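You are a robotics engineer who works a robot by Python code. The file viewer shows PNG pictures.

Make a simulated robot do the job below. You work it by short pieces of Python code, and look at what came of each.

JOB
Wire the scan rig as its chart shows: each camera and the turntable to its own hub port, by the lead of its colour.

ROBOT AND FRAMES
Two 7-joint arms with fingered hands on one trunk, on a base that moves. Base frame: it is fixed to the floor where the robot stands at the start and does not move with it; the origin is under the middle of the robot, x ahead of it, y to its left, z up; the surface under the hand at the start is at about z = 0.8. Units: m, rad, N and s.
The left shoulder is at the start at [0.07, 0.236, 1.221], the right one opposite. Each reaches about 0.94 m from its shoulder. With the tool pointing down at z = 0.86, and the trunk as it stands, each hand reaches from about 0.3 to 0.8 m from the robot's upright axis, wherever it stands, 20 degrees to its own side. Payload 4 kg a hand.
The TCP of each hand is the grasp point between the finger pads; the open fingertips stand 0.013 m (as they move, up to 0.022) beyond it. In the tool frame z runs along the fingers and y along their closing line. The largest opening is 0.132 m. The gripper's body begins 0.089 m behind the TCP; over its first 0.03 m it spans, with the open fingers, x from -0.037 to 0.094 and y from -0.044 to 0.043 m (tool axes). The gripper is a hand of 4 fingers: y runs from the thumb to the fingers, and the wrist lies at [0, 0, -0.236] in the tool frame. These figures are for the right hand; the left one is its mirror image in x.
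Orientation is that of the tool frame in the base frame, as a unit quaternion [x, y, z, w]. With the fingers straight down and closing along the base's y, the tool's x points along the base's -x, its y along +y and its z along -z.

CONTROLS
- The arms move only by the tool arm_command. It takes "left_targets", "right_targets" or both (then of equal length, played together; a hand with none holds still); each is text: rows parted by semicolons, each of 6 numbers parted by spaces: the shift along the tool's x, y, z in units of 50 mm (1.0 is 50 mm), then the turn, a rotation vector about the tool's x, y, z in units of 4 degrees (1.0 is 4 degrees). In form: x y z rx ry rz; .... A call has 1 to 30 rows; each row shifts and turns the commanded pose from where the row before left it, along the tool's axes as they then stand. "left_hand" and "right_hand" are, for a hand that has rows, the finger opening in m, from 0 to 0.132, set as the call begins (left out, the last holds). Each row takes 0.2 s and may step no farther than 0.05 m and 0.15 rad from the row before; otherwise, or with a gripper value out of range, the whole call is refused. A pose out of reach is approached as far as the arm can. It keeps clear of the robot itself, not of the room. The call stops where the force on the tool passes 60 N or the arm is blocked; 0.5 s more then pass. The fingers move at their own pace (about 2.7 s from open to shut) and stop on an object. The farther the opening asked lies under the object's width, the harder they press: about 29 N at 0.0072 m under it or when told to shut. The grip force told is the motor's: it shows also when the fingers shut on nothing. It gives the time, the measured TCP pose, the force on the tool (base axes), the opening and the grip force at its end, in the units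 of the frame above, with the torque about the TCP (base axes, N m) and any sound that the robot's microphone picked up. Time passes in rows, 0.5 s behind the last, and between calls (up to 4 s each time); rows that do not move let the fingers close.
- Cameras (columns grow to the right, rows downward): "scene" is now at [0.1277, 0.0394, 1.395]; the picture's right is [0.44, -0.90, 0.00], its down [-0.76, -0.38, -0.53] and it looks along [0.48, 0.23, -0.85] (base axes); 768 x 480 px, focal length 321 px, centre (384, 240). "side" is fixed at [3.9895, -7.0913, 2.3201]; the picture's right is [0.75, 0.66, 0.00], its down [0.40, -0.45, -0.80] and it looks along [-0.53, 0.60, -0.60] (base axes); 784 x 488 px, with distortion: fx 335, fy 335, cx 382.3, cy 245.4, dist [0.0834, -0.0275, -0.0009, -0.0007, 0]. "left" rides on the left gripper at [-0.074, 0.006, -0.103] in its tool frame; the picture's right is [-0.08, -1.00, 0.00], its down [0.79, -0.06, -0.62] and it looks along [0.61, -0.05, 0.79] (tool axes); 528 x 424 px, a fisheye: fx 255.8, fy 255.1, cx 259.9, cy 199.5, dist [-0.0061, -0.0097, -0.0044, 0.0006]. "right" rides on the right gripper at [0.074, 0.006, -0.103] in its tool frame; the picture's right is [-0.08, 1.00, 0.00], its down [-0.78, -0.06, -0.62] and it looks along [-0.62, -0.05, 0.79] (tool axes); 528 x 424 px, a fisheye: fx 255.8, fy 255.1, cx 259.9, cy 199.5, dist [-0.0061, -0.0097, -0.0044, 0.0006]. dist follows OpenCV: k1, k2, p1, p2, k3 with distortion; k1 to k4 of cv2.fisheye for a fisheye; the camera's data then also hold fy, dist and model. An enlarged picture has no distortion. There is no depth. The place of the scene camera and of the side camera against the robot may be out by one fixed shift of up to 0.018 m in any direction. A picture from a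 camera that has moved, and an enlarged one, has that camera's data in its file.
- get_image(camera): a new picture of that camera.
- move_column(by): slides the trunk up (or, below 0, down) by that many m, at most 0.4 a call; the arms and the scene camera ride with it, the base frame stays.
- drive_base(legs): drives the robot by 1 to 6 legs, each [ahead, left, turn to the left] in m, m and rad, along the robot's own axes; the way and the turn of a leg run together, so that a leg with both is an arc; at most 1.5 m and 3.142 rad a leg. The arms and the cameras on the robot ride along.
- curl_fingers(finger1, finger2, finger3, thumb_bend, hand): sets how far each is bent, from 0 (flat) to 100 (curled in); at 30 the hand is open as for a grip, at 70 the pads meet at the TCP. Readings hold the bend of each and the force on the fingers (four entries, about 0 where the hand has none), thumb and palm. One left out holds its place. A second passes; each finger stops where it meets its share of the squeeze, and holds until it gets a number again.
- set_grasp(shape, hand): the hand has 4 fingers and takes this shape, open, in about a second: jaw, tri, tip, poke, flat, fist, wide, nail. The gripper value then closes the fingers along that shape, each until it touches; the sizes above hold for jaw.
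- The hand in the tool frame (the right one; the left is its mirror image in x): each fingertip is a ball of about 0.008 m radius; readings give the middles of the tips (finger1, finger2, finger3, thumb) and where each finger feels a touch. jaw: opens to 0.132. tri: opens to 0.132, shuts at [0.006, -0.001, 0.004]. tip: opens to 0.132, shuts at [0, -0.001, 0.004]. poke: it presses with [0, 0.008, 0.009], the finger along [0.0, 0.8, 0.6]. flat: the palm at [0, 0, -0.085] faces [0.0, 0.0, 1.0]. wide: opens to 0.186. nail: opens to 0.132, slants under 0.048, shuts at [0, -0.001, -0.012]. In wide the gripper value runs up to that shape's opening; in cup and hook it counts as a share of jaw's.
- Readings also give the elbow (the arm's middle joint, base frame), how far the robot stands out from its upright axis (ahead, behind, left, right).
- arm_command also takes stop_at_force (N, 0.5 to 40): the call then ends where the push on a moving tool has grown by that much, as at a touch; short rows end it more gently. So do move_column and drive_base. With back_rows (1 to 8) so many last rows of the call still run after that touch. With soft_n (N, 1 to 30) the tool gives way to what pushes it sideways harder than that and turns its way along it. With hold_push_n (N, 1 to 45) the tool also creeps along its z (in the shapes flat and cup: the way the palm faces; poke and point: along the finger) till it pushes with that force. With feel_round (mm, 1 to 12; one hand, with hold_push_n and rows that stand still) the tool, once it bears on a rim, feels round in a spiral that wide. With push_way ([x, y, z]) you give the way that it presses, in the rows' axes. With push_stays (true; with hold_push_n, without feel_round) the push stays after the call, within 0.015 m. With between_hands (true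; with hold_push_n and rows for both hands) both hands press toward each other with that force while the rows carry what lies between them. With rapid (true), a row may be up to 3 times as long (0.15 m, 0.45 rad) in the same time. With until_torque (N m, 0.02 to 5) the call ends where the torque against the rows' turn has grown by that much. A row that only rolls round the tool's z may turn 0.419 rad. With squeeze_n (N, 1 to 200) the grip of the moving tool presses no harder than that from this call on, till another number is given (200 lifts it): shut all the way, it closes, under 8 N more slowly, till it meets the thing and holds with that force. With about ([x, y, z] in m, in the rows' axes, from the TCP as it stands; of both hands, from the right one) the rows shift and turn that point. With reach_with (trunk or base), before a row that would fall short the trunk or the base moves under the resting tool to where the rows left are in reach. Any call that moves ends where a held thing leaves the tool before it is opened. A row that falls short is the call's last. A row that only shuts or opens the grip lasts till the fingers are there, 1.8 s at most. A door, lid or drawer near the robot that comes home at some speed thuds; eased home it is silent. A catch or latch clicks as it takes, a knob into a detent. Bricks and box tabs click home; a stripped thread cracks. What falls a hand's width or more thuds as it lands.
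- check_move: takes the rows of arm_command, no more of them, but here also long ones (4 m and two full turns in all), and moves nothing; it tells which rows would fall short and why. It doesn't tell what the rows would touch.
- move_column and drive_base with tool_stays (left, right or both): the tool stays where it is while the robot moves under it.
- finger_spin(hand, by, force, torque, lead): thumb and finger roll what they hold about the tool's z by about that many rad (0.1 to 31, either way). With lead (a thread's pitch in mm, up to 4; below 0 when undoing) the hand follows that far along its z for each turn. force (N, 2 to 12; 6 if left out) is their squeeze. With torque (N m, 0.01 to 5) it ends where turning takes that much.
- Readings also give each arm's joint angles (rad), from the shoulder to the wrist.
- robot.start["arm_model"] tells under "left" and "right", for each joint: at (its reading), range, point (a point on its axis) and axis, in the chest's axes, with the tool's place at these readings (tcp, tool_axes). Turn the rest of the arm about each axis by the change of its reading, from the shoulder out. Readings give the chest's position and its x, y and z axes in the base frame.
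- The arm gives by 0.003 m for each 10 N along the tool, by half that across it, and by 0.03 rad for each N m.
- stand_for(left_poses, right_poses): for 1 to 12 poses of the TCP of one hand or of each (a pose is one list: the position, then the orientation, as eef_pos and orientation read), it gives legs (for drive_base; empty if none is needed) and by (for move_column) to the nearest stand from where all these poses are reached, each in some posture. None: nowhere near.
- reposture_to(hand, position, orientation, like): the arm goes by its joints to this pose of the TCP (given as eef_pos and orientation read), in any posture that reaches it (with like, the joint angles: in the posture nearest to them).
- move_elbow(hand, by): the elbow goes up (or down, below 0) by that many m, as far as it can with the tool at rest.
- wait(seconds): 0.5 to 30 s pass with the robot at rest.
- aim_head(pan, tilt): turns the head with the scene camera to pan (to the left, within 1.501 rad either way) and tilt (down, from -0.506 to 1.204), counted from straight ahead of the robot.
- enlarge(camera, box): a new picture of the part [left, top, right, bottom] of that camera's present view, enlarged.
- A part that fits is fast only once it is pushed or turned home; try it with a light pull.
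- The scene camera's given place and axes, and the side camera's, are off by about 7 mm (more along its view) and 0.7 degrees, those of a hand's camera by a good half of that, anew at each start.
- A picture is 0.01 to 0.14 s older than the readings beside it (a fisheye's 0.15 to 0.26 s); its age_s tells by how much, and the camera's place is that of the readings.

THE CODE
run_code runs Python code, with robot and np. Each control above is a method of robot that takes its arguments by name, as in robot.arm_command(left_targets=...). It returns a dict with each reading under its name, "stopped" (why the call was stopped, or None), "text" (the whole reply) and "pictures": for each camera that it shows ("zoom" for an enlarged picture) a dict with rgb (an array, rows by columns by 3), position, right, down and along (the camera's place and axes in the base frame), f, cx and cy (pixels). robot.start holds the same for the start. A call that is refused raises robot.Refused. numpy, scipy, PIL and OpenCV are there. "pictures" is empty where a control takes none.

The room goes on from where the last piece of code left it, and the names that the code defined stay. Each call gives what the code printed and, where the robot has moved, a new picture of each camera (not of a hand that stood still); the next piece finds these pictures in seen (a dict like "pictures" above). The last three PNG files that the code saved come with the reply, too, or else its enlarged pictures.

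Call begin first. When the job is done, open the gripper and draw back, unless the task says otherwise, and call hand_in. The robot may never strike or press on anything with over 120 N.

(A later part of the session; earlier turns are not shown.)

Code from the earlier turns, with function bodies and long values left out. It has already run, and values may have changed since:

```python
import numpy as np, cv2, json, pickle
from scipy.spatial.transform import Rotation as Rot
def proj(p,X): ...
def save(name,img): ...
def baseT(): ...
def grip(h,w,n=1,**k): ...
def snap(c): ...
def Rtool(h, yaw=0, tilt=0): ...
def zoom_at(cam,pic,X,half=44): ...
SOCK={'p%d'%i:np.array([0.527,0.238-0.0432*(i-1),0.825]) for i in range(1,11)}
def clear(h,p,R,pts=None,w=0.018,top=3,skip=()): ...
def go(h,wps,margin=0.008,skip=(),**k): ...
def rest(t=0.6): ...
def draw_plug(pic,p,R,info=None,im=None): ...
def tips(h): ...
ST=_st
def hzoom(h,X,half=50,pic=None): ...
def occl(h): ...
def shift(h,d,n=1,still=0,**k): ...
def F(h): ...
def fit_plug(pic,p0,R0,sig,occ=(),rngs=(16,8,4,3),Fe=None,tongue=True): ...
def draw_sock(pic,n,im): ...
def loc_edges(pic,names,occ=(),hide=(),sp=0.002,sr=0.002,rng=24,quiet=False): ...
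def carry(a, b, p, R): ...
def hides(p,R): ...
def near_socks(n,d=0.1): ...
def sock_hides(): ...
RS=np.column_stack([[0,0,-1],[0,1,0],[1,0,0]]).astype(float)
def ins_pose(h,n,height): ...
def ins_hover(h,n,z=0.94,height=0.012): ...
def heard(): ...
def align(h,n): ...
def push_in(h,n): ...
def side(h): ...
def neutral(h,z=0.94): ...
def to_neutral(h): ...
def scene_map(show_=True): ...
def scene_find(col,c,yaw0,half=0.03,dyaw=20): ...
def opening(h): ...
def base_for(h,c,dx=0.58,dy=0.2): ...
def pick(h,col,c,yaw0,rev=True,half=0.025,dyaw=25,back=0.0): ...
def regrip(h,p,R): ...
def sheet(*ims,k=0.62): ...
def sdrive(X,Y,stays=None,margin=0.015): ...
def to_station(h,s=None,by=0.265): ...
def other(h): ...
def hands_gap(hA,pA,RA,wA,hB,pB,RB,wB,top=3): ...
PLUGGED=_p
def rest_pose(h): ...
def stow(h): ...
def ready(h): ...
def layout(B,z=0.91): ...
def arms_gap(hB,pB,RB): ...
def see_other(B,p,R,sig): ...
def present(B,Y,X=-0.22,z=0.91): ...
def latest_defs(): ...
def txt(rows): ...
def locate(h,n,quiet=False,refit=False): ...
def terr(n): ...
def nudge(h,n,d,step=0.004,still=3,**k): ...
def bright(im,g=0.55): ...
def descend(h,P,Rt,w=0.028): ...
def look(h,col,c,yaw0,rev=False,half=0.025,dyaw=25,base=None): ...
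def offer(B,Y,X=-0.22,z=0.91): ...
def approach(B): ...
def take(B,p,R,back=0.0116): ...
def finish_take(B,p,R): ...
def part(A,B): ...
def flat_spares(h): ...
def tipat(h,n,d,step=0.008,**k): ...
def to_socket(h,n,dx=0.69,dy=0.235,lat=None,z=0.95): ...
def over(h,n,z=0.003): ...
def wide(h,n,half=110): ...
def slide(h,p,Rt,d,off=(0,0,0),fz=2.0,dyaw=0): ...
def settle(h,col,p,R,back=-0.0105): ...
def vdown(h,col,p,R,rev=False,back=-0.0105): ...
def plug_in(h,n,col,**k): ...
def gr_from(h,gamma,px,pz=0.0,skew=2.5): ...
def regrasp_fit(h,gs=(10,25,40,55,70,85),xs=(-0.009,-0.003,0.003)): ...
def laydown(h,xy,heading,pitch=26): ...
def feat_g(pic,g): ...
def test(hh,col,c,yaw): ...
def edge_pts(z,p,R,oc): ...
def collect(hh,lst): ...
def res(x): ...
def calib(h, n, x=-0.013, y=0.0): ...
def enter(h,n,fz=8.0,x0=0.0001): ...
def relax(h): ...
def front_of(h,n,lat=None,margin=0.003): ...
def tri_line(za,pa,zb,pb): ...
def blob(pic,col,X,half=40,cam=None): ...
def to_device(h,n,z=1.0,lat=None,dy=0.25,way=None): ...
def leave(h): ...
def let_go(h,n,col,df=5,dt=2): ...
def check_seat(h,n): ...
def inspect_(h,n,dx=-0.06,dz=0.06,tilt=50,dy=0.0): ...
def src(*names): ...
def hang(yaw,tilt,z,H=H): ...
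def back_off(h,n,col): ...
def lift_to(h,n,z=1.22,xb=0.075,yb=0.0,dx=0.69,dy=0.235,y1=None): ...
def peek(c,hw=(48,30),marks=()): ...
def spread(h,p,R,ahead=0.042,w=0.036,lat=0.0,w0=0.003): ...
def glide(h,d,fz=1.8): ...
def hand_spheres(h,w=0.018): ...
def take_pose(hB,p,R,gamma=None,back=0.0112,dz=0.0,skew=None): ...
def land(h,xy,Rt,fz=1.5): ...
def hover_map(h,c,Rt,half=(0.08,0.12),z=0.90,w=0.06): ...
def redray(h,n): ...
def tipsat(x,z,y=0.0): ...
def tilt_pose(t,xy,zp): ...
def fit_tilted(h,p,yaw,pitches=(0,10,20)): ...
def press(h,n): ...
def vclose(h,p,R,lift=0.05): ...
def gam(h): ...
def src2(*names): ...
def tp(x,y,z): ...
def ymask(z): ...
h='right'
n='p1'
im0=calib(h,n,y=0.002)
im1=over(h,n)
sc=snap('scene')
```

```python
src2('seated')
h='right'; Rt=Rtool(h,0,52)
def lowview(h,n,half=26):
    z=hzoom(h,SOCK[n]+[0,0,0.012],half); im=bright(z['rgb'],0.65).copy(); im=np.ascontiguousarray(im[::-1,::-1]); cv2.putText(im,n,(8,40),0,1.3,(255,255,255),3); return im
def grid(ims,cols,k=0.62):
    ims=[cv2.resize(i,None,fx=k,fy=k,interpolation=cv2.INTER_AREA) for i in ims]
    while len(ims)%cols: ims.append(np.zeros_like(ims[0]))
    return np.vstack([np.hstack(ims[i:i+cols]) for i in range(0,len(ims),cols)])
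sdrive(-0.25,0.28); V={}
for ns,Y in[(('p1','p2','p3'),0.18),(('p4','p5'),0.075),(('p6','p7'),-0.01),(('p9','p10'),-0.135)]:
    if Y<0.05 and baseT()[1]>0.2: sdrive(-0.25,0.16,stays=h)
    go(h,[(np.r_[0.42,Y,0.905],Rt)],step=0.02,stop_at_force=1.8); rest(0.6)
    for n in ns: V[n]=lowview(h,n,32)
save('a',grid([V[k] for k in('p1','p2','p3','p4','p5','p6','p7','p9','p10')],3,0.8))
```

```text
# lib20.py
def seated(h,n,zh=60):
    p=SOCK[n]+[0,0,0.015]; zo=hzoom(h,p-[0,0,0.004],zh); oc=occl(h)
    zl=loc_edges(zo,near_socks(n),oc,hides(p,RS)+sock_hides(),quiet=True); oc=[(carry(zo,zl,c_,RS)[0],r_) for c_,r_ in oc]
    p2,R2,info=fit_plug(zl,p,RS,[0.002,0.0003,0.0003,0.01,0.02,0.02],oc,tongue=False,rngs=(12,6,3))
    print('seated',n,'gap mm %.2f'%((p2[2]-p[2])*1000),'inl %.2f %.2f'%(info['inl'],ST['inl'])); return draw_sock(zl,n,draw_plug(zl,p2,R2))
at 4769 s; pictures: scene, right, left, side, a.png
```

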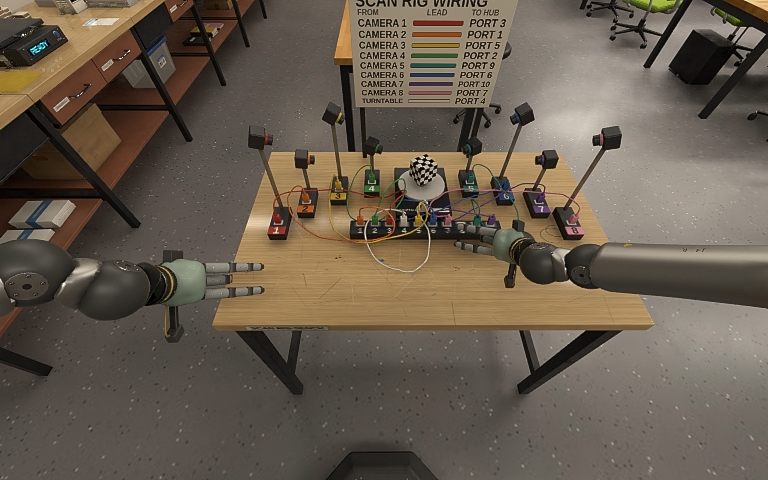

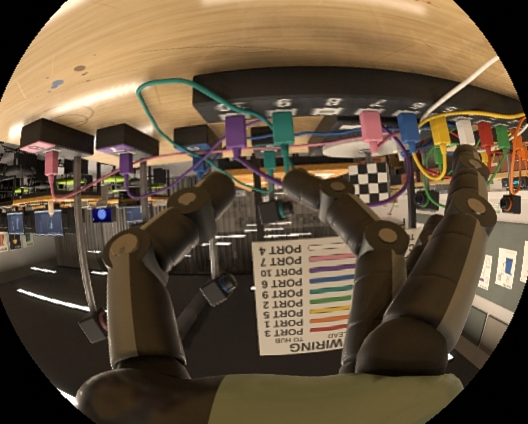

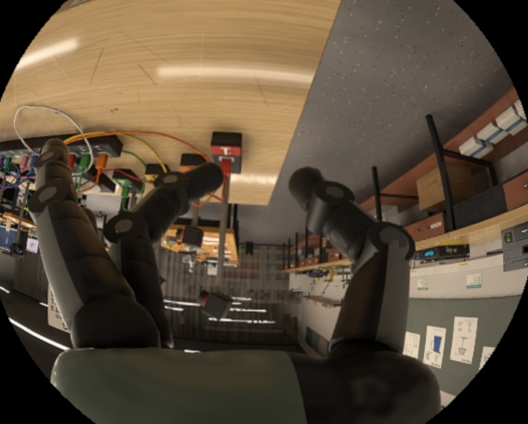

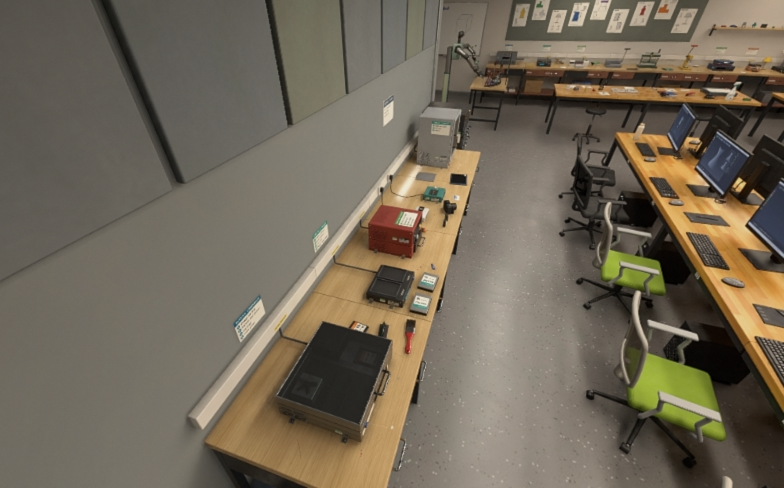

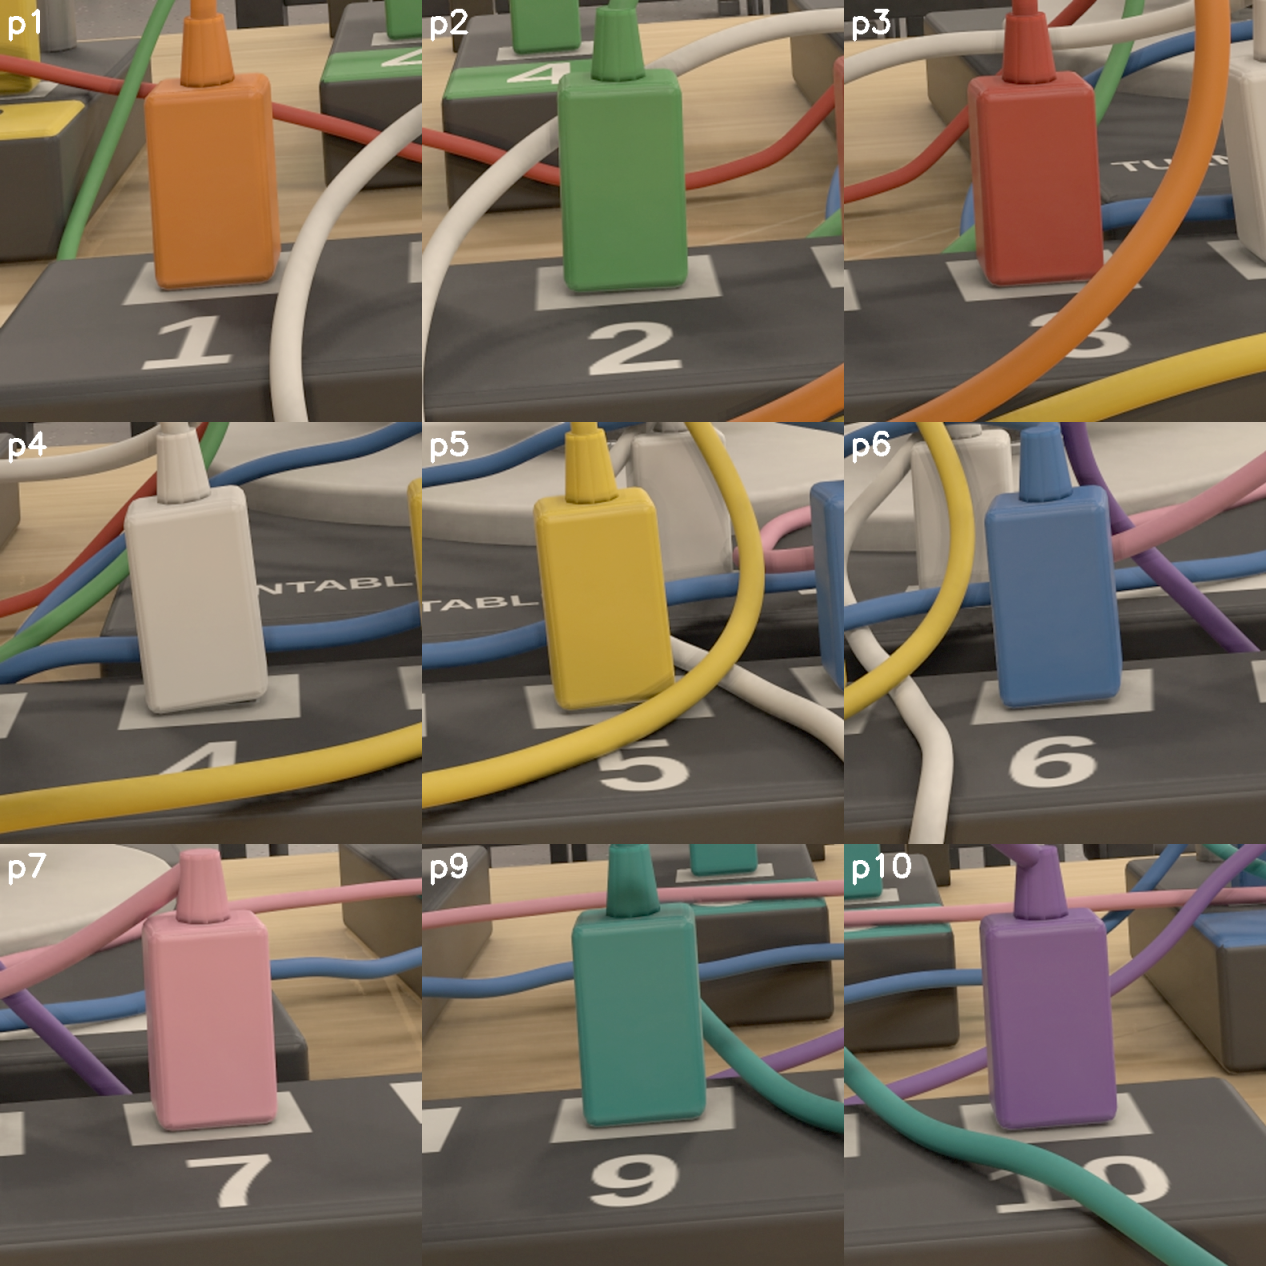

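```python
h='right'; Rt=Rtool(h,0,50)
go(h,[(np.r_[0.42,-0.005,0.95],Rt)],step=0.02,stop_at_force=1.8); rest(0.6); V['tt']=lowview(h,'tt',26)
sdrive(-0.23,-0.02,stays=h)
for ns,X,Y,z in[(('c5',),0.43,-0.10,0.95),(('c6',),0.43,-0.25,0.93),(('c7','c8'),0.42,-0.36,0.91)]:
    go(h,[(np.r_[X,Y,z],Rt)],step=0.02,stop_at_force=1.8); rest(0.6)
    for n in ns: V[n]=lowview(h,n,22 if n!='c8' else 30)
stow(h); sdrive(-0.23,0.08); h='left'; Rt=Rtool(h,0,50)
for ns,X,Y,z in[(('c1','c2'),0.41,0.42,0.915),(('c3',),0.41,0.30,0.92),(('c4',),0.41,0.23,0.96)]:
    go(h,[(np.r_[X,Y,z],Rt)],step=0.02,stop_at_force=1.8); rest(0.6)
    for n in ns: V[n]=lowview(h,n,22 if n!='c1' else 30)
save('a',grid([V[k] for k in('c1','c2','c3','c4','c5','c6','c7','c8','tt')],3,0.8))
```

```text
at 4820 s; pictures: scene, right, left, side, a.png
```

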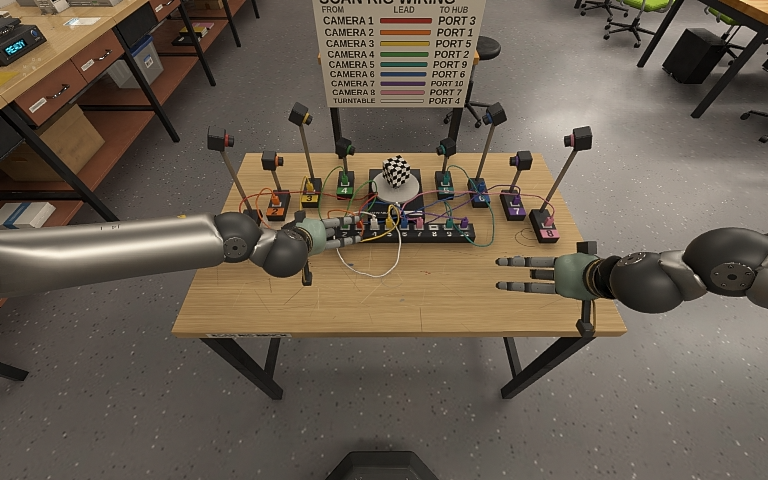

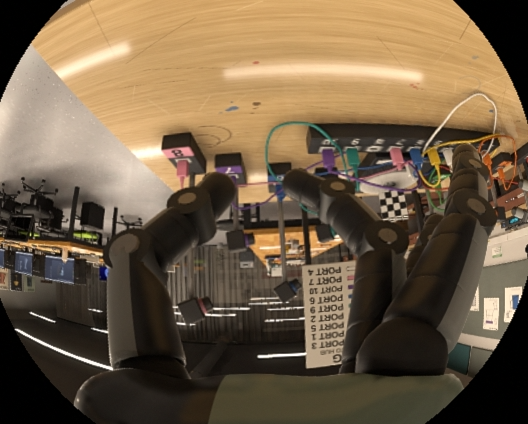

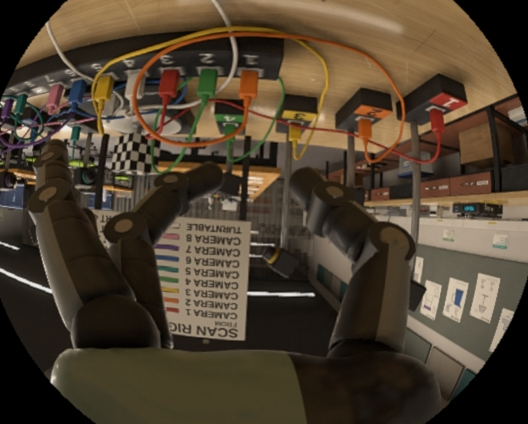

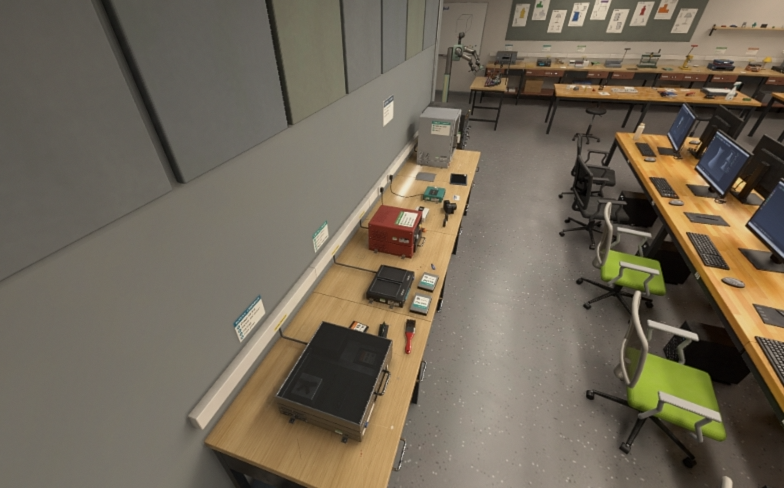

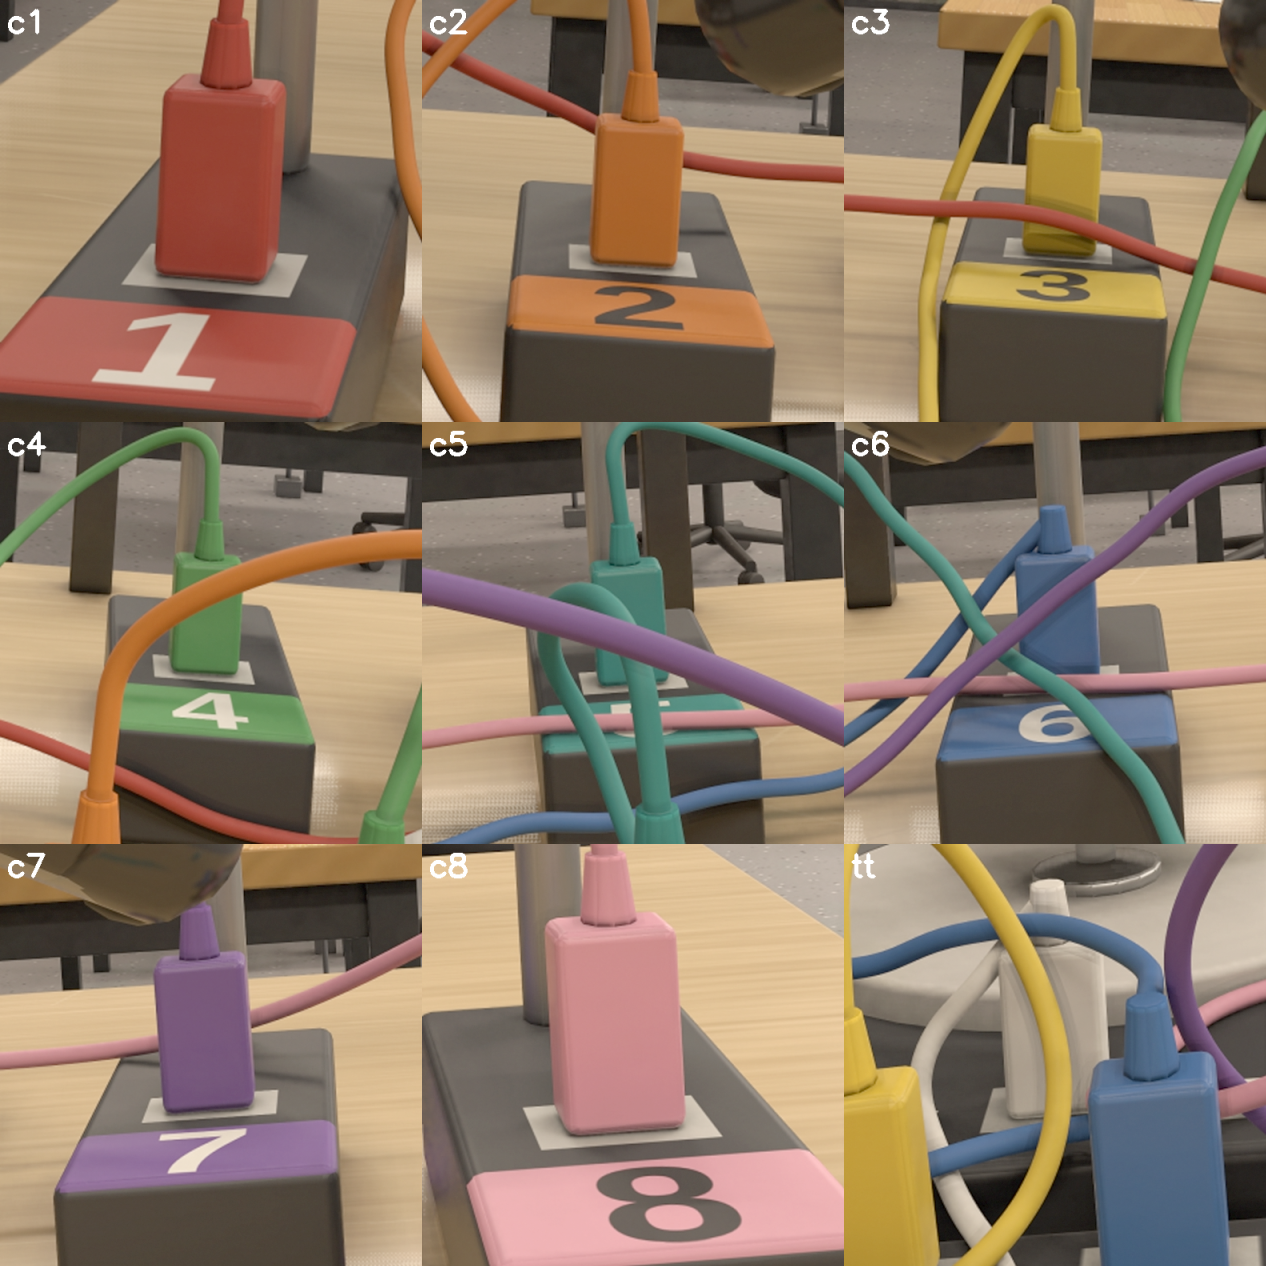

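```python
stow('left'); sdrive(-0.21,-0.02); h='right'; Rt=Rtool(h,0,42); ims=[]
for X,Y,z in[(0.47,-0.26,1.0),(0.45,-0.17,0.985)]:
    go(h,[(np.r_[X,Y,z],Rt)],step=0.02,stop_at_force=1.8); rest(0.6); ims.append(lowview(h,'c6',20))
go(h,[(np.r_[0.42,-0.05,0.96],Rt)],step=0.02,stop_at_force=1.8); sdrive(-0.23,0.22,stays=h); Rt=Rtool(h,0,52)
go(h,[(np.r_[0.43,0.06,0.95],Rt),(np.r_[0.43,0.06,0.915],Rt)],step=0.02,stop_at_force=1.8); rest(0.6)
for n in('p4','p5','p6'):
    col_=PLUGGED.pop(n)
    try:
        p=SOCK[n]+[0,0,0.015]; zo=hzoom(h,p-[0,0,0.004],45); oc=occl(h)
        zl=loc_edges(zo,near_socks(n),oc,hides(p,RS)+sock_hides(),quiet=True); oc=[(carry(zo,zl,c_,RS)[0],r_) for c_,r_ in oc]
        p2,R2,info=fit_plug(zl,p,RS,[0.002,0.0007,0.0007,0.02,0.04,0.05],oc,tongue=False,rngs=(12,6,3))
        print(n,'off mm',((p2-p)*1000).round(2),'tilt',np.degrees(Rot.from_matrix(R2@RS.T).as_rotvec()).round(1),'inl %.2f %.2f'%(info['inl'],ST['inl']))
        ims.append(np.ascontiguousarray(draw_sock(zl,n,draw_plug(zl,p2,R2,im=bright(zl['rgb'],0.7)))[::-1,::-1]))
    finally: PLUGGED[n]=col_
save('a',grid(ims,3,0.8))
```

```text
p4 off mm [-0.88  1.29  0.98] tilt [-4.2 -0.  -0.4] inl 0.96 1.00
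p5 off mm [-0.46  1.25  1.21] tilt [-2.7  0.6  2.3] inl 0.87 0.69
p6 off mm [-0.31  0.66  0.51] tilt [-0.9 -0.3  1.1] inl 0.91 0.70
at 4857 s; pictures: scene, right, left, side, a.png
```

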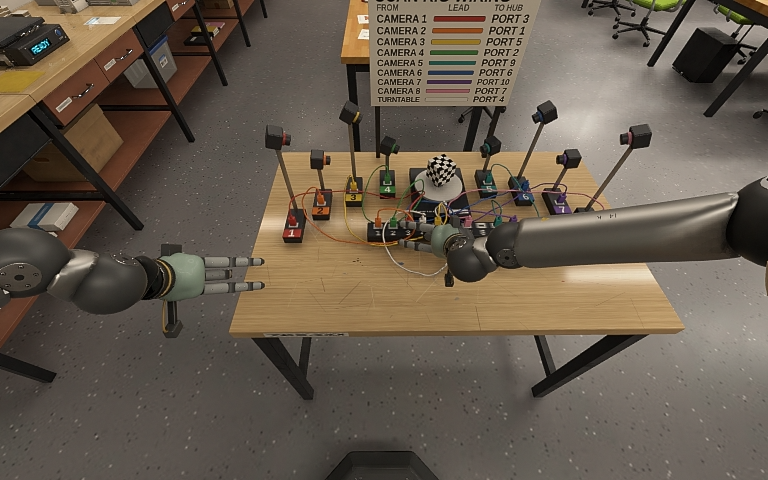

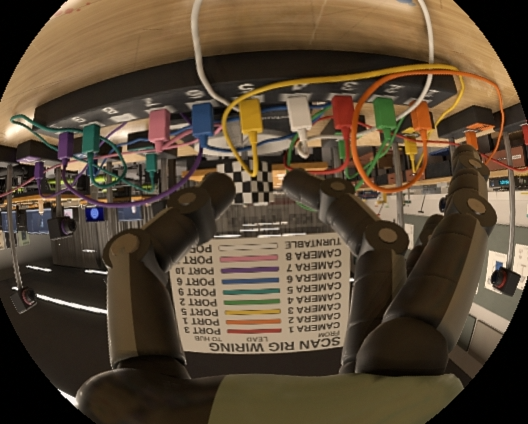

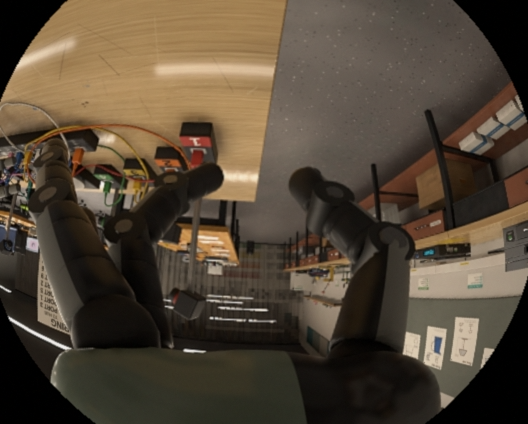

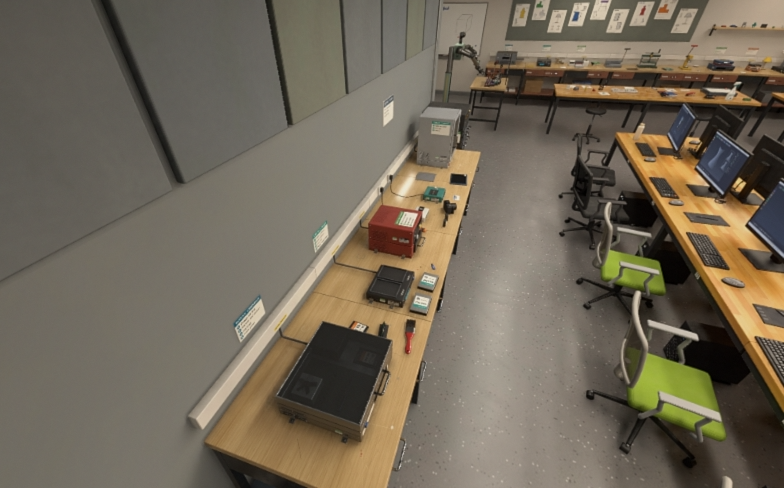

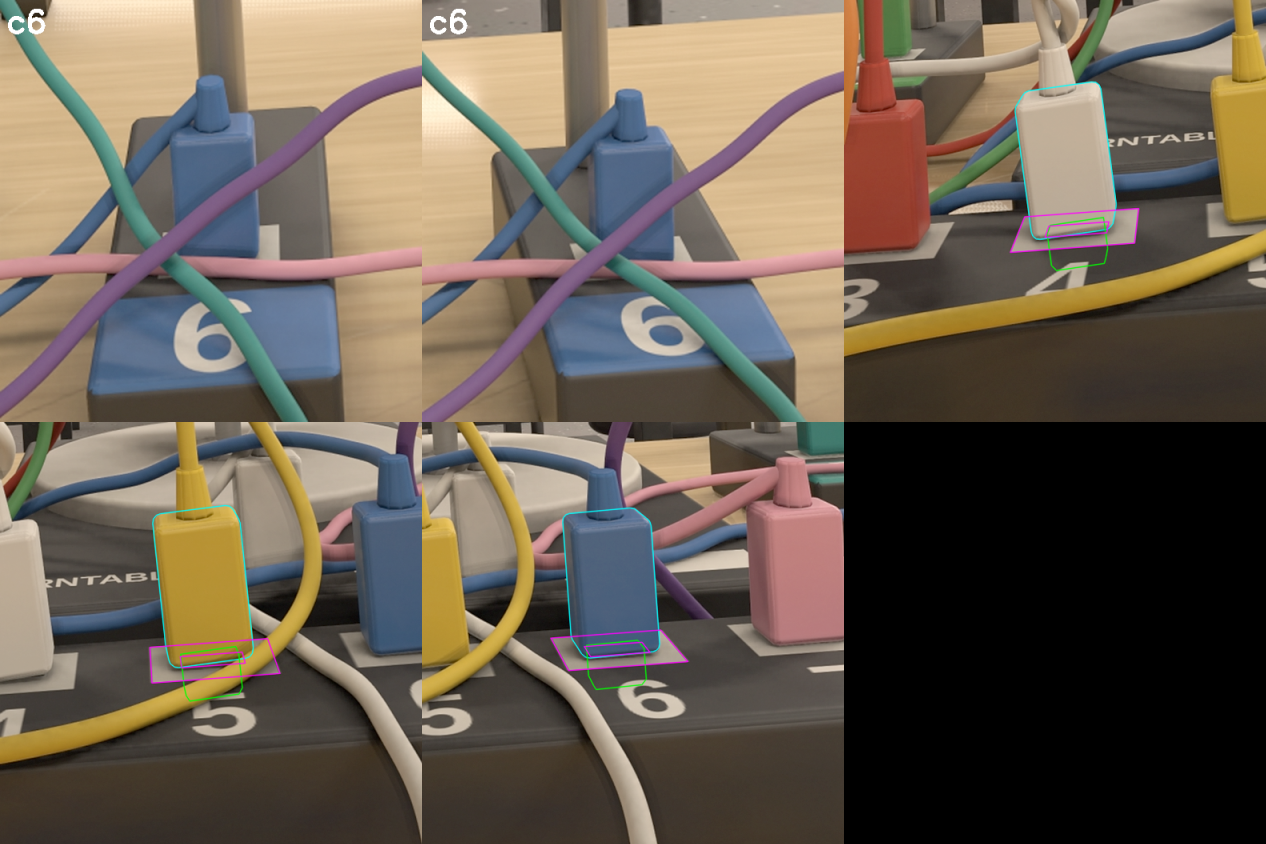

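```python
c5=SOCK['p5']; print(c5,SOCK['tt'])
zA=hzoom('right',c5+[0.01,0,0.035],85)
go('right',[(np.r_[0.40,0.04,0.96],Rtool('right',0,45))],stop_at_force=1.8); stow('right'); sdrive(-0.19,-0.10)
h='left'; Rt=Rtool(h,-35,20); P,_=neutral(h)
go(h,[(np.r_[0.40,0.16,0.99],Rtool(h,-20,30)),(np.r_[c5[0]-0.035,c5[1]+0.025,0.965],Rt)],step=0.02,stop_at_force=1.8,w=0.02); rest(0.8)
zB=hzoom(h,c5+[0.01,0,0.035],100); print(np.round(ST['r']['left_joint angles'],2),ST['r']['left_bend'],ST['r']['left_shape'])
sheet(bright(zA['rgb'],0.7)[::-1,::-1].copy(),bright(zB['rgb'],0.7)[::-1,::-1].copy(),k=1.0)
```

```text
[0.5222 0.054  0.8295] [0.58   0.0328 0.8295]
[ 1.43  0.62 -1.64  1.34 -1.04 -0.11  0.07] [2.0, 64.0, 1.0, 64.0] tip
at 4876 s; pictures: scene, right, left, side, a.png
```

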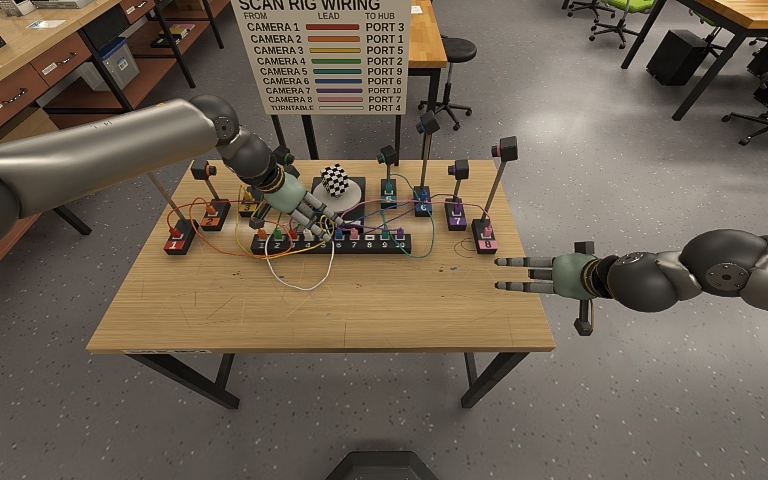

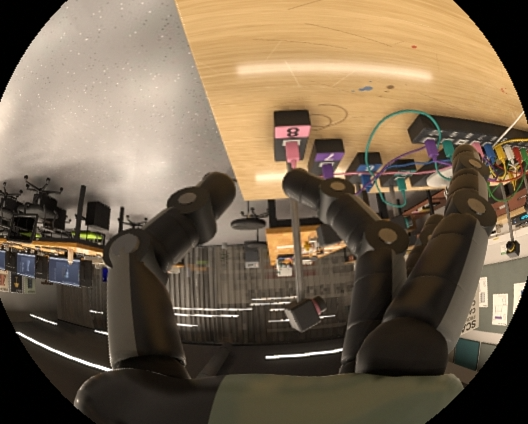

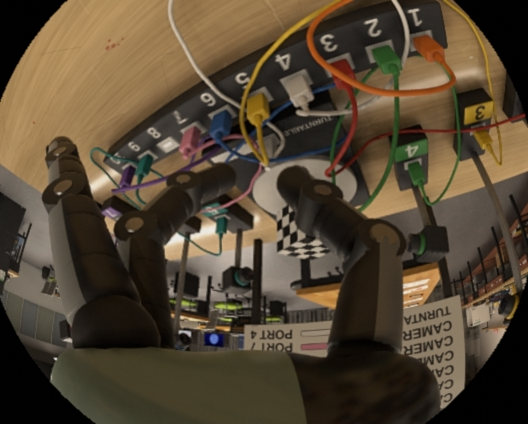

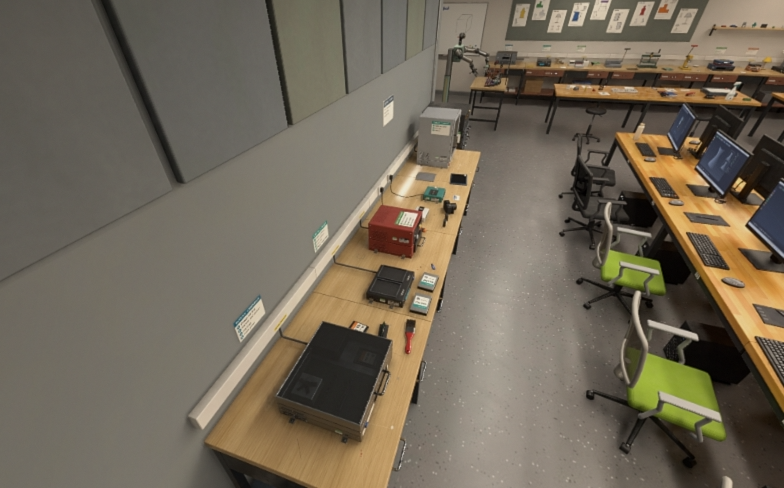

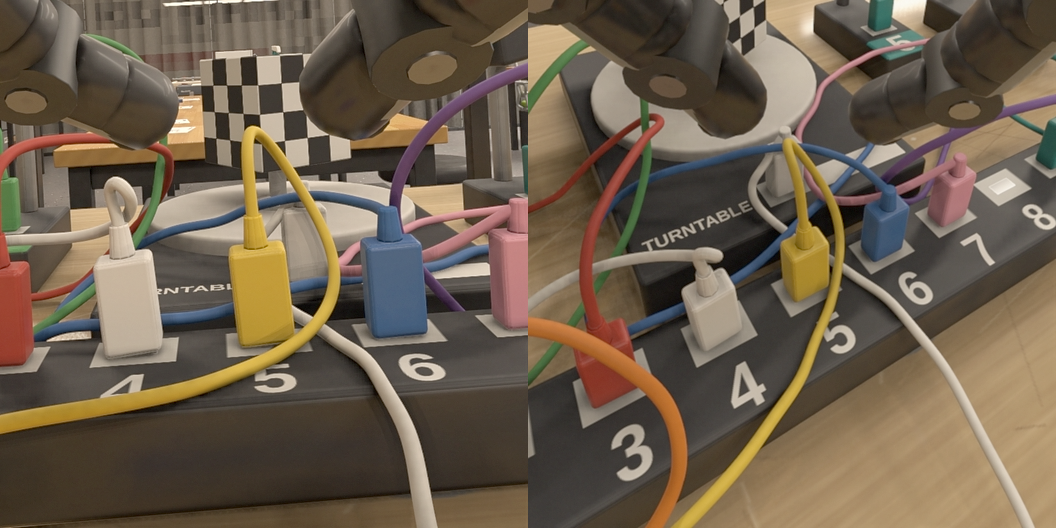

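```python
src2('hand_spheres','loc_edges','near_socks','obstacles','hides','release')
sc=snap('scene'); zC=zoom_at('scene',sc,c5+[0.01,0,0.035],(48,30))
def cm(z,lo,hi,s=110,v=50):
    hsv=cv2.cvtColor(z['rgb'],cv2.COLOR_RGB2HSV); H=hsv[...,0].astype(int)
    m=((H>=lo)&(H<=hi)) if lo<=hi else((H>=lo)|(H<=hi))
    return (m&(hsv[...,1]>s)&(hsv[...,2]>v)).astype(np.uint8)
G=np.stack(np.meshgrid(np.arange(0.46,0.60,0.0015),np.arange(-0.04,0.16,0.0015),np.arange(0.80,0.94,0.0015),indexing='ij'),-1).reshape(-1,3)
U=[(z,proj(z,G)) for z in(zA,zB,zC)]
CORD={}
for name,(lo,hi,s) in dict(yellow=(20,32,165),blue=(100,118,90),orange=(8,16,175),red=(174,6,150),purple=(128,155,70)).items():
    ok=np.ones(len(G),bool)
    for k,(z,u) in enumerate(U):
        m=cm(z,lo,hi,s); m=cv2.dilate(m,np.ones((3,3) if k<2 else(15,15),np.uint8)); H,W=m.shape
        ins=(u[:,0]>=0)&(u[:,0]<W-1)&(u[:,1]>=0)&(u[:,1]<H-1); v=np.zeros(len(G),bool); v[ins]=m[u[ins,1].astype(int),u[ins,0].astype(int)]>0; ok&=v
    CORD[name]=G[ok]; print(name,ok.sum())
S=5000; im=np.full((700,2000,3),255,np.uint8); colr=dict(yellow=(200,170,0),blue=(0,70,200),orange=(255,120,0),red=(200,0,0),purple=(130,0,160))
for nme,Q in CORD.items():
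    for q in Q:
        cv2.circle(im,(int((0.16-q[1])*S),int((0.60-q[0])*S)),3,colr[nme],-1); cv2.circle(im,(1000+int((0.16-q[1])*S),int((0.94-q[2])*S)),3,colr[nme],-1)
for k in range(0,700,50): cv2.line(im,(0,k),(2000,k),(220,220,220),1)
save('a',cv2.resize(im,None,fx=0.68,fy=0.68,interpolation=cv2.INTER_AREA))
```

```text
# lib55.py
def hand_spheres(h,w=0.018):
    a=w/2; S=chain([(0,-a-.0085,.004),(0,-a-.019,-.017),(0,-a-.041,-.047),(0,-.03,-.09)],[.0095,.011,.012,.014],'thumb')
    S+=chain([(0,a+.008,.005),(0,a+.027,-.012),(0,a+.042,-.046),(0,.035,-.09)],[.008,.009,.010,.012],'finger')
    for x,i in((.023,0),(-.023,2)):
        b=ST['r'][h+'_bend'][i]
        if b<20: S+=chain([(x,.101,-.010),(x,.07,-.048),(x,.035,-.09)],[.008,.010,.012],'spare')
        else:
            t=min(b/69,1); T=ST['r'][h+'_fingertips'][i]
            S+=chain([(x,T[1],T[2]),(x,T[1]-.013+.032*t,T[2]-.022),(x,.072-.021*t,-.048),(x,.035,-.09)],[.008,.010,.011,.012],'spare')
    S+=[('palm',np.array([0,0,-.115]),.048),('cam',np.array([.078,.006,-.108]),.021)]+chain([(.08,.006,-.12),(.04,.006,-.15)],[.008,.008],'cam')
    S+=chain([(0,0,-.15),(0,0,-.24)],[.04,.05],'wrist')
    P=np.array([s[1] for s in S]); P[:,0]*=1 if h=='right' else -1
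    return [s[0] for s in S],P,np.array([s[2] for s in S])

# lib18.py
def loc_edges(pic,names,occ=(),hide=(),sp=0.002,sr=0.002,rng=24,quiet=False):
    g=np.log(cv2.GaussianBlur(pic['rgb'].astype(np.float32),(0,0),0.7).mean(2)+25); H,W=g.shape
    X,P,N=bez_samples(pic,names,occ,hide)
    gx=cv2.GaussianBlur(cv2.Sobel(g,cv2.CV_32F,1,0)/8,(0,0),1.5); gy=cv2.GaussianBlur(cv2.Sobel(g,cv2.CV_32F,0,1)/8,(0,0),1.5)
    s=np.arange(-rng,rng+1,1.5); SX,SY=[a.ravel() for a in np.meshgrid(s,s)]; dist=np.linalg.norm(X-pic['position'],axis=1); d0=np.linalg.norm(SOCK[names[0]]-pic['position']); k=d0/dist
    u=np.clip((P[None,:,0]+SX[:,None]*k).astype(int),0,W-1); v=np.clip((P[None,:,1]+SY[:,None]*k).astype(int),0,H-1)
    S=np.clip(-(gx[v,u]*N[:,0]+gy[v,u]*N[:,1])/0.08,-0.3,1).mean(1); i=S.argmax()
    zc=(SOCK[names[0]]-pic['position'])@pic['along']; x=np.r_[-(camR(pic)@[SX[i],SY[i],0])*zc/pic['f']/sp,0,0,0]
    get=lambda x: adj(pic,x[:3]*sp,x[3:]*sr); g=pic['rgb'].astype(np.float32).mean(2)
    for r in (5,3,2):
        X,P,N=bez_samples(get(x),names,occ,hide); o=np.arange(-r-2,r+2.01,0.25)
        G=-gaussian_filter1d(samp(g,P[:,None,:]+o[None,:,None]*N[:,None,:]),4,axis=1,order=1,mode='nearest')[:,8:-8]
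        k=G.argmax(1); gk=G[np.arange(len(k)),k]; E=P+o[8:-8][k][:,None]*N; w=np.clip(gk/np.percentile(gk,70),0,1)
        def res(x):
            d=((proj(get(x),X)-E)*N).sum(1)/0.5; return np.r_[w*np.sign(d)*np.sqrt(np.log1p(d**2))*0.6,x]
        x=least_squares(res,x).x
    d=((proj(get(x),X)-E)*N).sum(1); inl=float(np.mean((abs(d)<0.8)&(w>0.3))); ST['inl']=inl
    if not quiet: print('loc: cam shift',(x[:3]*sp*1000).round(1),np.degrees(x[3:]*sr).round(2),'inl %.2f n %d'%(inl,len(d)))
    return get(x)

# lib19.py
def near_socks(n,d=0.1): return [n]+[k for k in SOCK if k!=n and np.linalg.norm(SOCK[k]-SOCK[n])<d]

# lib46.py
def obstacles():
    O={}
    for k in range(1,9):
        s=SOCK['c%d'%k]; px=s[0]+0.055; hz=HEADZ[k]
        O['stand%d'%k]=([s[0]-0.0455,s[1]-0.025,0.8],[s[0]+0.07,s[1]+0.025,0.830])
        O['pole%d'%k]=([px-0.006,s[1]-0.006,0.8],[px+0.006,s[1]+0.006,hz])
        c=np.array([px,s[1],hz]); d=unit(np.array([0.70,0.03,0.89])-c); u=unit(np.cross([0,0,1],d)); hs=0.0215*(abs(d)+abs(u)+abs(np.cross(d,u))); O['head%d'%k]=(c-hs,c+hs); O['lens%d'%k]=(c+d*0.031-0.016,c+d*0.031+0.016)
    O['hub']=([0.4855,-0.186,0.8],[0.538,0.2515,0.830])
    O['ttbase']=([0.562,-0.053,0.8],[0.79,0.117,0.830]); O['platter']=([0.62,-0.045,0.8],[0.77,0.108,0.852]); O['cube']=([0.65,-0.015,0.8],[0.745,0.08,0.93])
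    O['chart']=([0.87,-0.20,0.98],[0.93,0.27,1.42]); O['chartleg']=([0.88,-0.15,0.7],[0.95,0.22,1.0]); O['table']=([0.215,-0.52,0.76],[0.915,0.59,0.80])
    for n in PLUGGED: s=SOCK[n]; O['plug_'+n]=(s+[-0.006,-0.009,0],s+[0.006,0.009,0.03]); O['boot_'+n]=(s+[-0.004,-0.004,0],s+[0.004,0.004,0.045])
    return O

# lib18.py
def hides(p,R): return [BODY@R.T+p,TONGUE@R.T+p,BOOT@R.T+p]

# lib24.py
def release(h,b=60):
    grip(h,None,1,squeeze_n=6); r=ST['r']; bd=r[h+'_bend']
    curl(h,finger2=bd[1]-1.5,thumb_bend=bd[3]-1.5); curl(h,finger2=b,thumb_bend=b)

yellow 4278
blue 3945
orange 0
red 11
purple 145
at 4876 s; pictures: a.png
```

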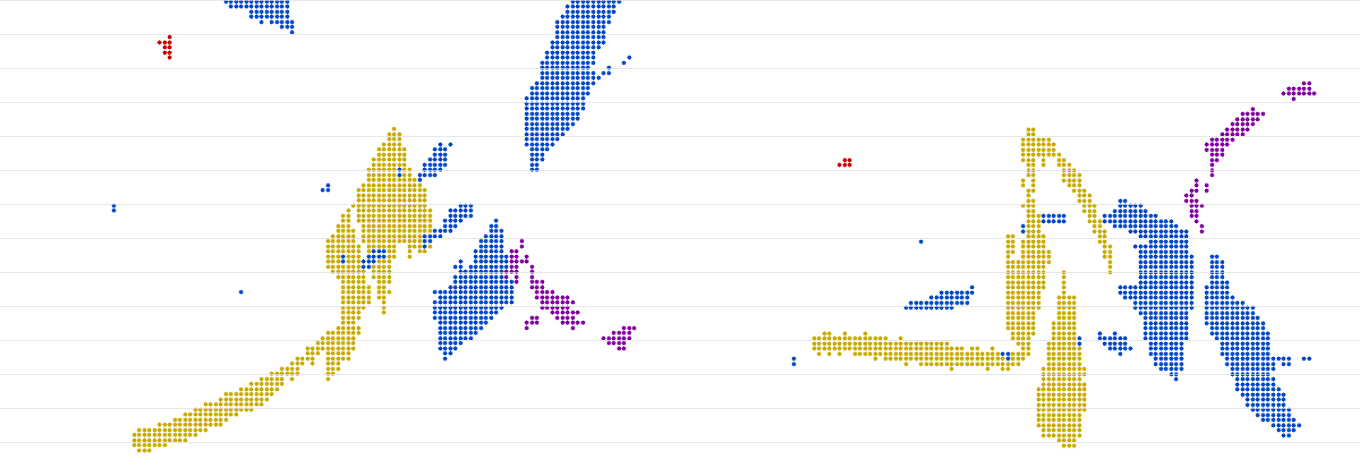

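```python
def where(h,n,half=80):
    zo=hzoom(h,SOCK[n]+[0,0,0.02],half); zl=loc_edges(zo,near_socks(n),occl(h),sock_hides(),quiet=True); T=tips(h)[[1,3]]
    Tw=np.array([carry(zo,zl,t,RS)[0] for t in T])-SOCK[n]; print('tips at',(Tw*1000).round(1).tolist(),'inl %.2f'%ST['inl'],'F',F(h).round(1),ST['r'][h+'_finger forces'])
    return Tw,np.ascontiguousarray(draw_sock(zl,n,bright(zl['rgb'],0.7))[::-1,::-1])
h='left'; n='p5'; Rt=Rtool(h,-46,14); grip(h,0.019,3,squeeze_n=14)
T=np.array(ST['r'][h+'_fingertips'])[[1,3]].mean(0)
def tp(q): return SOCK[n]+np.array(q,float)-Rt@T
for z in(0.10,0.07,0.05,0.038): print(z,clear(h,tp([0,0.001,z]),Rt,w=0.019,top=4))
go(h,[(tp([-0.006,0.006,0.11]),Rt),(tp([-0.004,0.004,0.085]),Rt)],step=0.01,stop_at_force=1.8,margin=0.004); rest(0.6)
Tw,im=where(h,n); save('a',im)
```

```text
0.1 [(0.0474, 'boot_p5', 'thumb'), (0.0519, 'boot_p4', 'thumb'), (0.0532, 'boot_p6', 'finger'), (0.0615, 'plug_p5', 'thumb')]
0.07 [(0.0189, 'boot_p5', 'thumb'), (0.027, 'boot_p4', 'thumb'), (0.029, 'boot_p6', 'finger'), (0.0318, 'plug_p5', 'thumb')]
0.05 [(0.0039, 'boot_p5', 'thumb'), (0.0124, 'plug_p5', 'thumb'), (0.0163, 'boot_p4', 'thumb'), (0.0197, 'plug_p4', 'thumb')]
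0.038 [(0.0018, 'plug_p5', 'thumb'), (0.0027, 'boot_p5', 'thumb'), (0.0112, 'boot_p4', 'thumb'), (0.0129, 'plug_p4', 'thumb')]
tips at [[-15.8, -7.9, 83.9], [11.3, 18.5, 85.7]] inl 0.89 F [ 0.2 -0.1  0.1] [0.0, 0.0, 0.1, 0.0, 0.0, 0.0]
at 4880 s; pictures: scene, left, side, a.png
```

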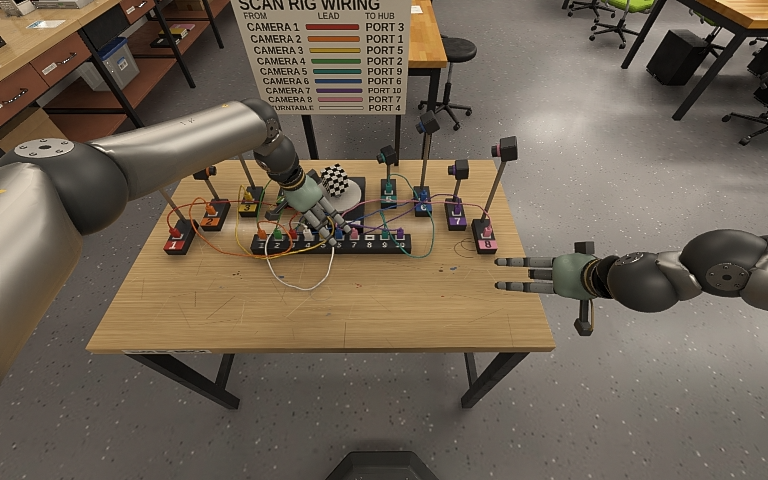

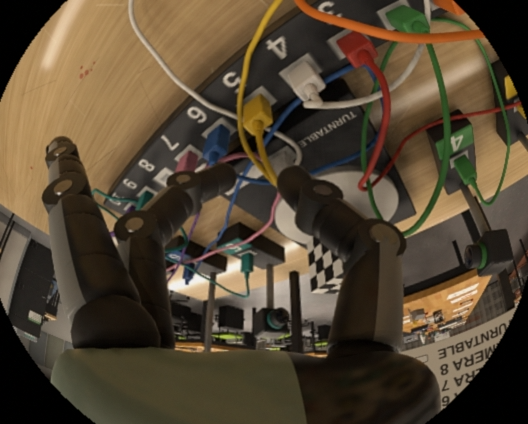

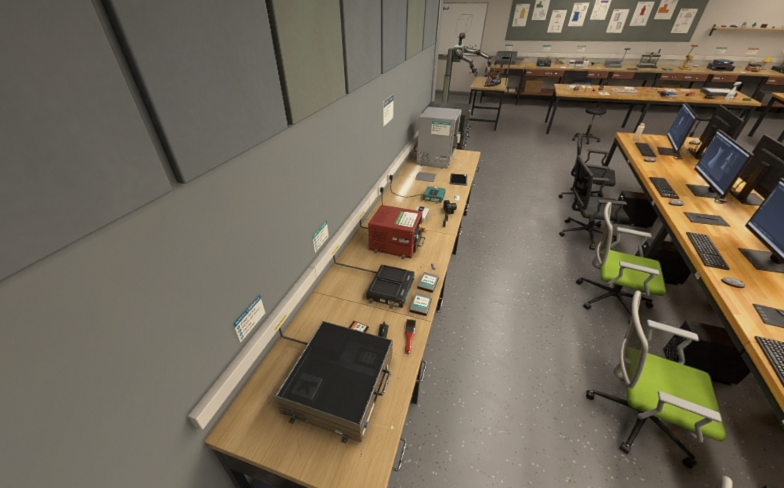

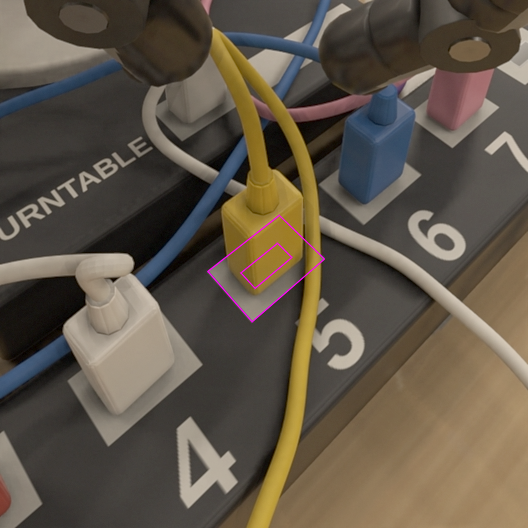

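```python
def tipmove(h,Tw,q,step=0.004,**k):
    e=np.array(q,float)-Tw.mean(0); r=shift(h,e,int(np.ceil(np.linalg.norm(e)/step)),2,**k); rest(0.5); return r
ims=[]
for q in([-0.004,0.004,0.062],[-0.001,0.002,0.048],[0.0005,0.0015,0.0425]):
    r=tipmove(h,Tw,q,stop_at_force=1.8); Tw,im=where(h,n,70); ims.append(im)
    if r['stopped']: break
sheet(*ims,k=0.8)
```

```text
tips at [[-18.1, -8.8, 61.3], [8.9, 17.6, 63.0]] inl 0.92 F [-0.2 -0.2  0.1] [0.1, 0.0, 0.1, 0.0, 0.0, 0.0]
tips at [[-14.7, -11.8, 46.4], [12.3, 14.6, 48.1]] inl 0.90 F [ 0.  -0.1  0.2] [0.0, 0.0, 0.1, 0.1, 0.1, 0.0]
tips at [[-12.5, -11.9, 41.1], [14.6, 14.5, 42.9]] inl 0.92 F [-0.2 -0.1  0.1] [0.1, 0.0, 0.0, 0.0, 0.0, 0.1]
at 4886 s; pictures: scene, left, side, a.png
```

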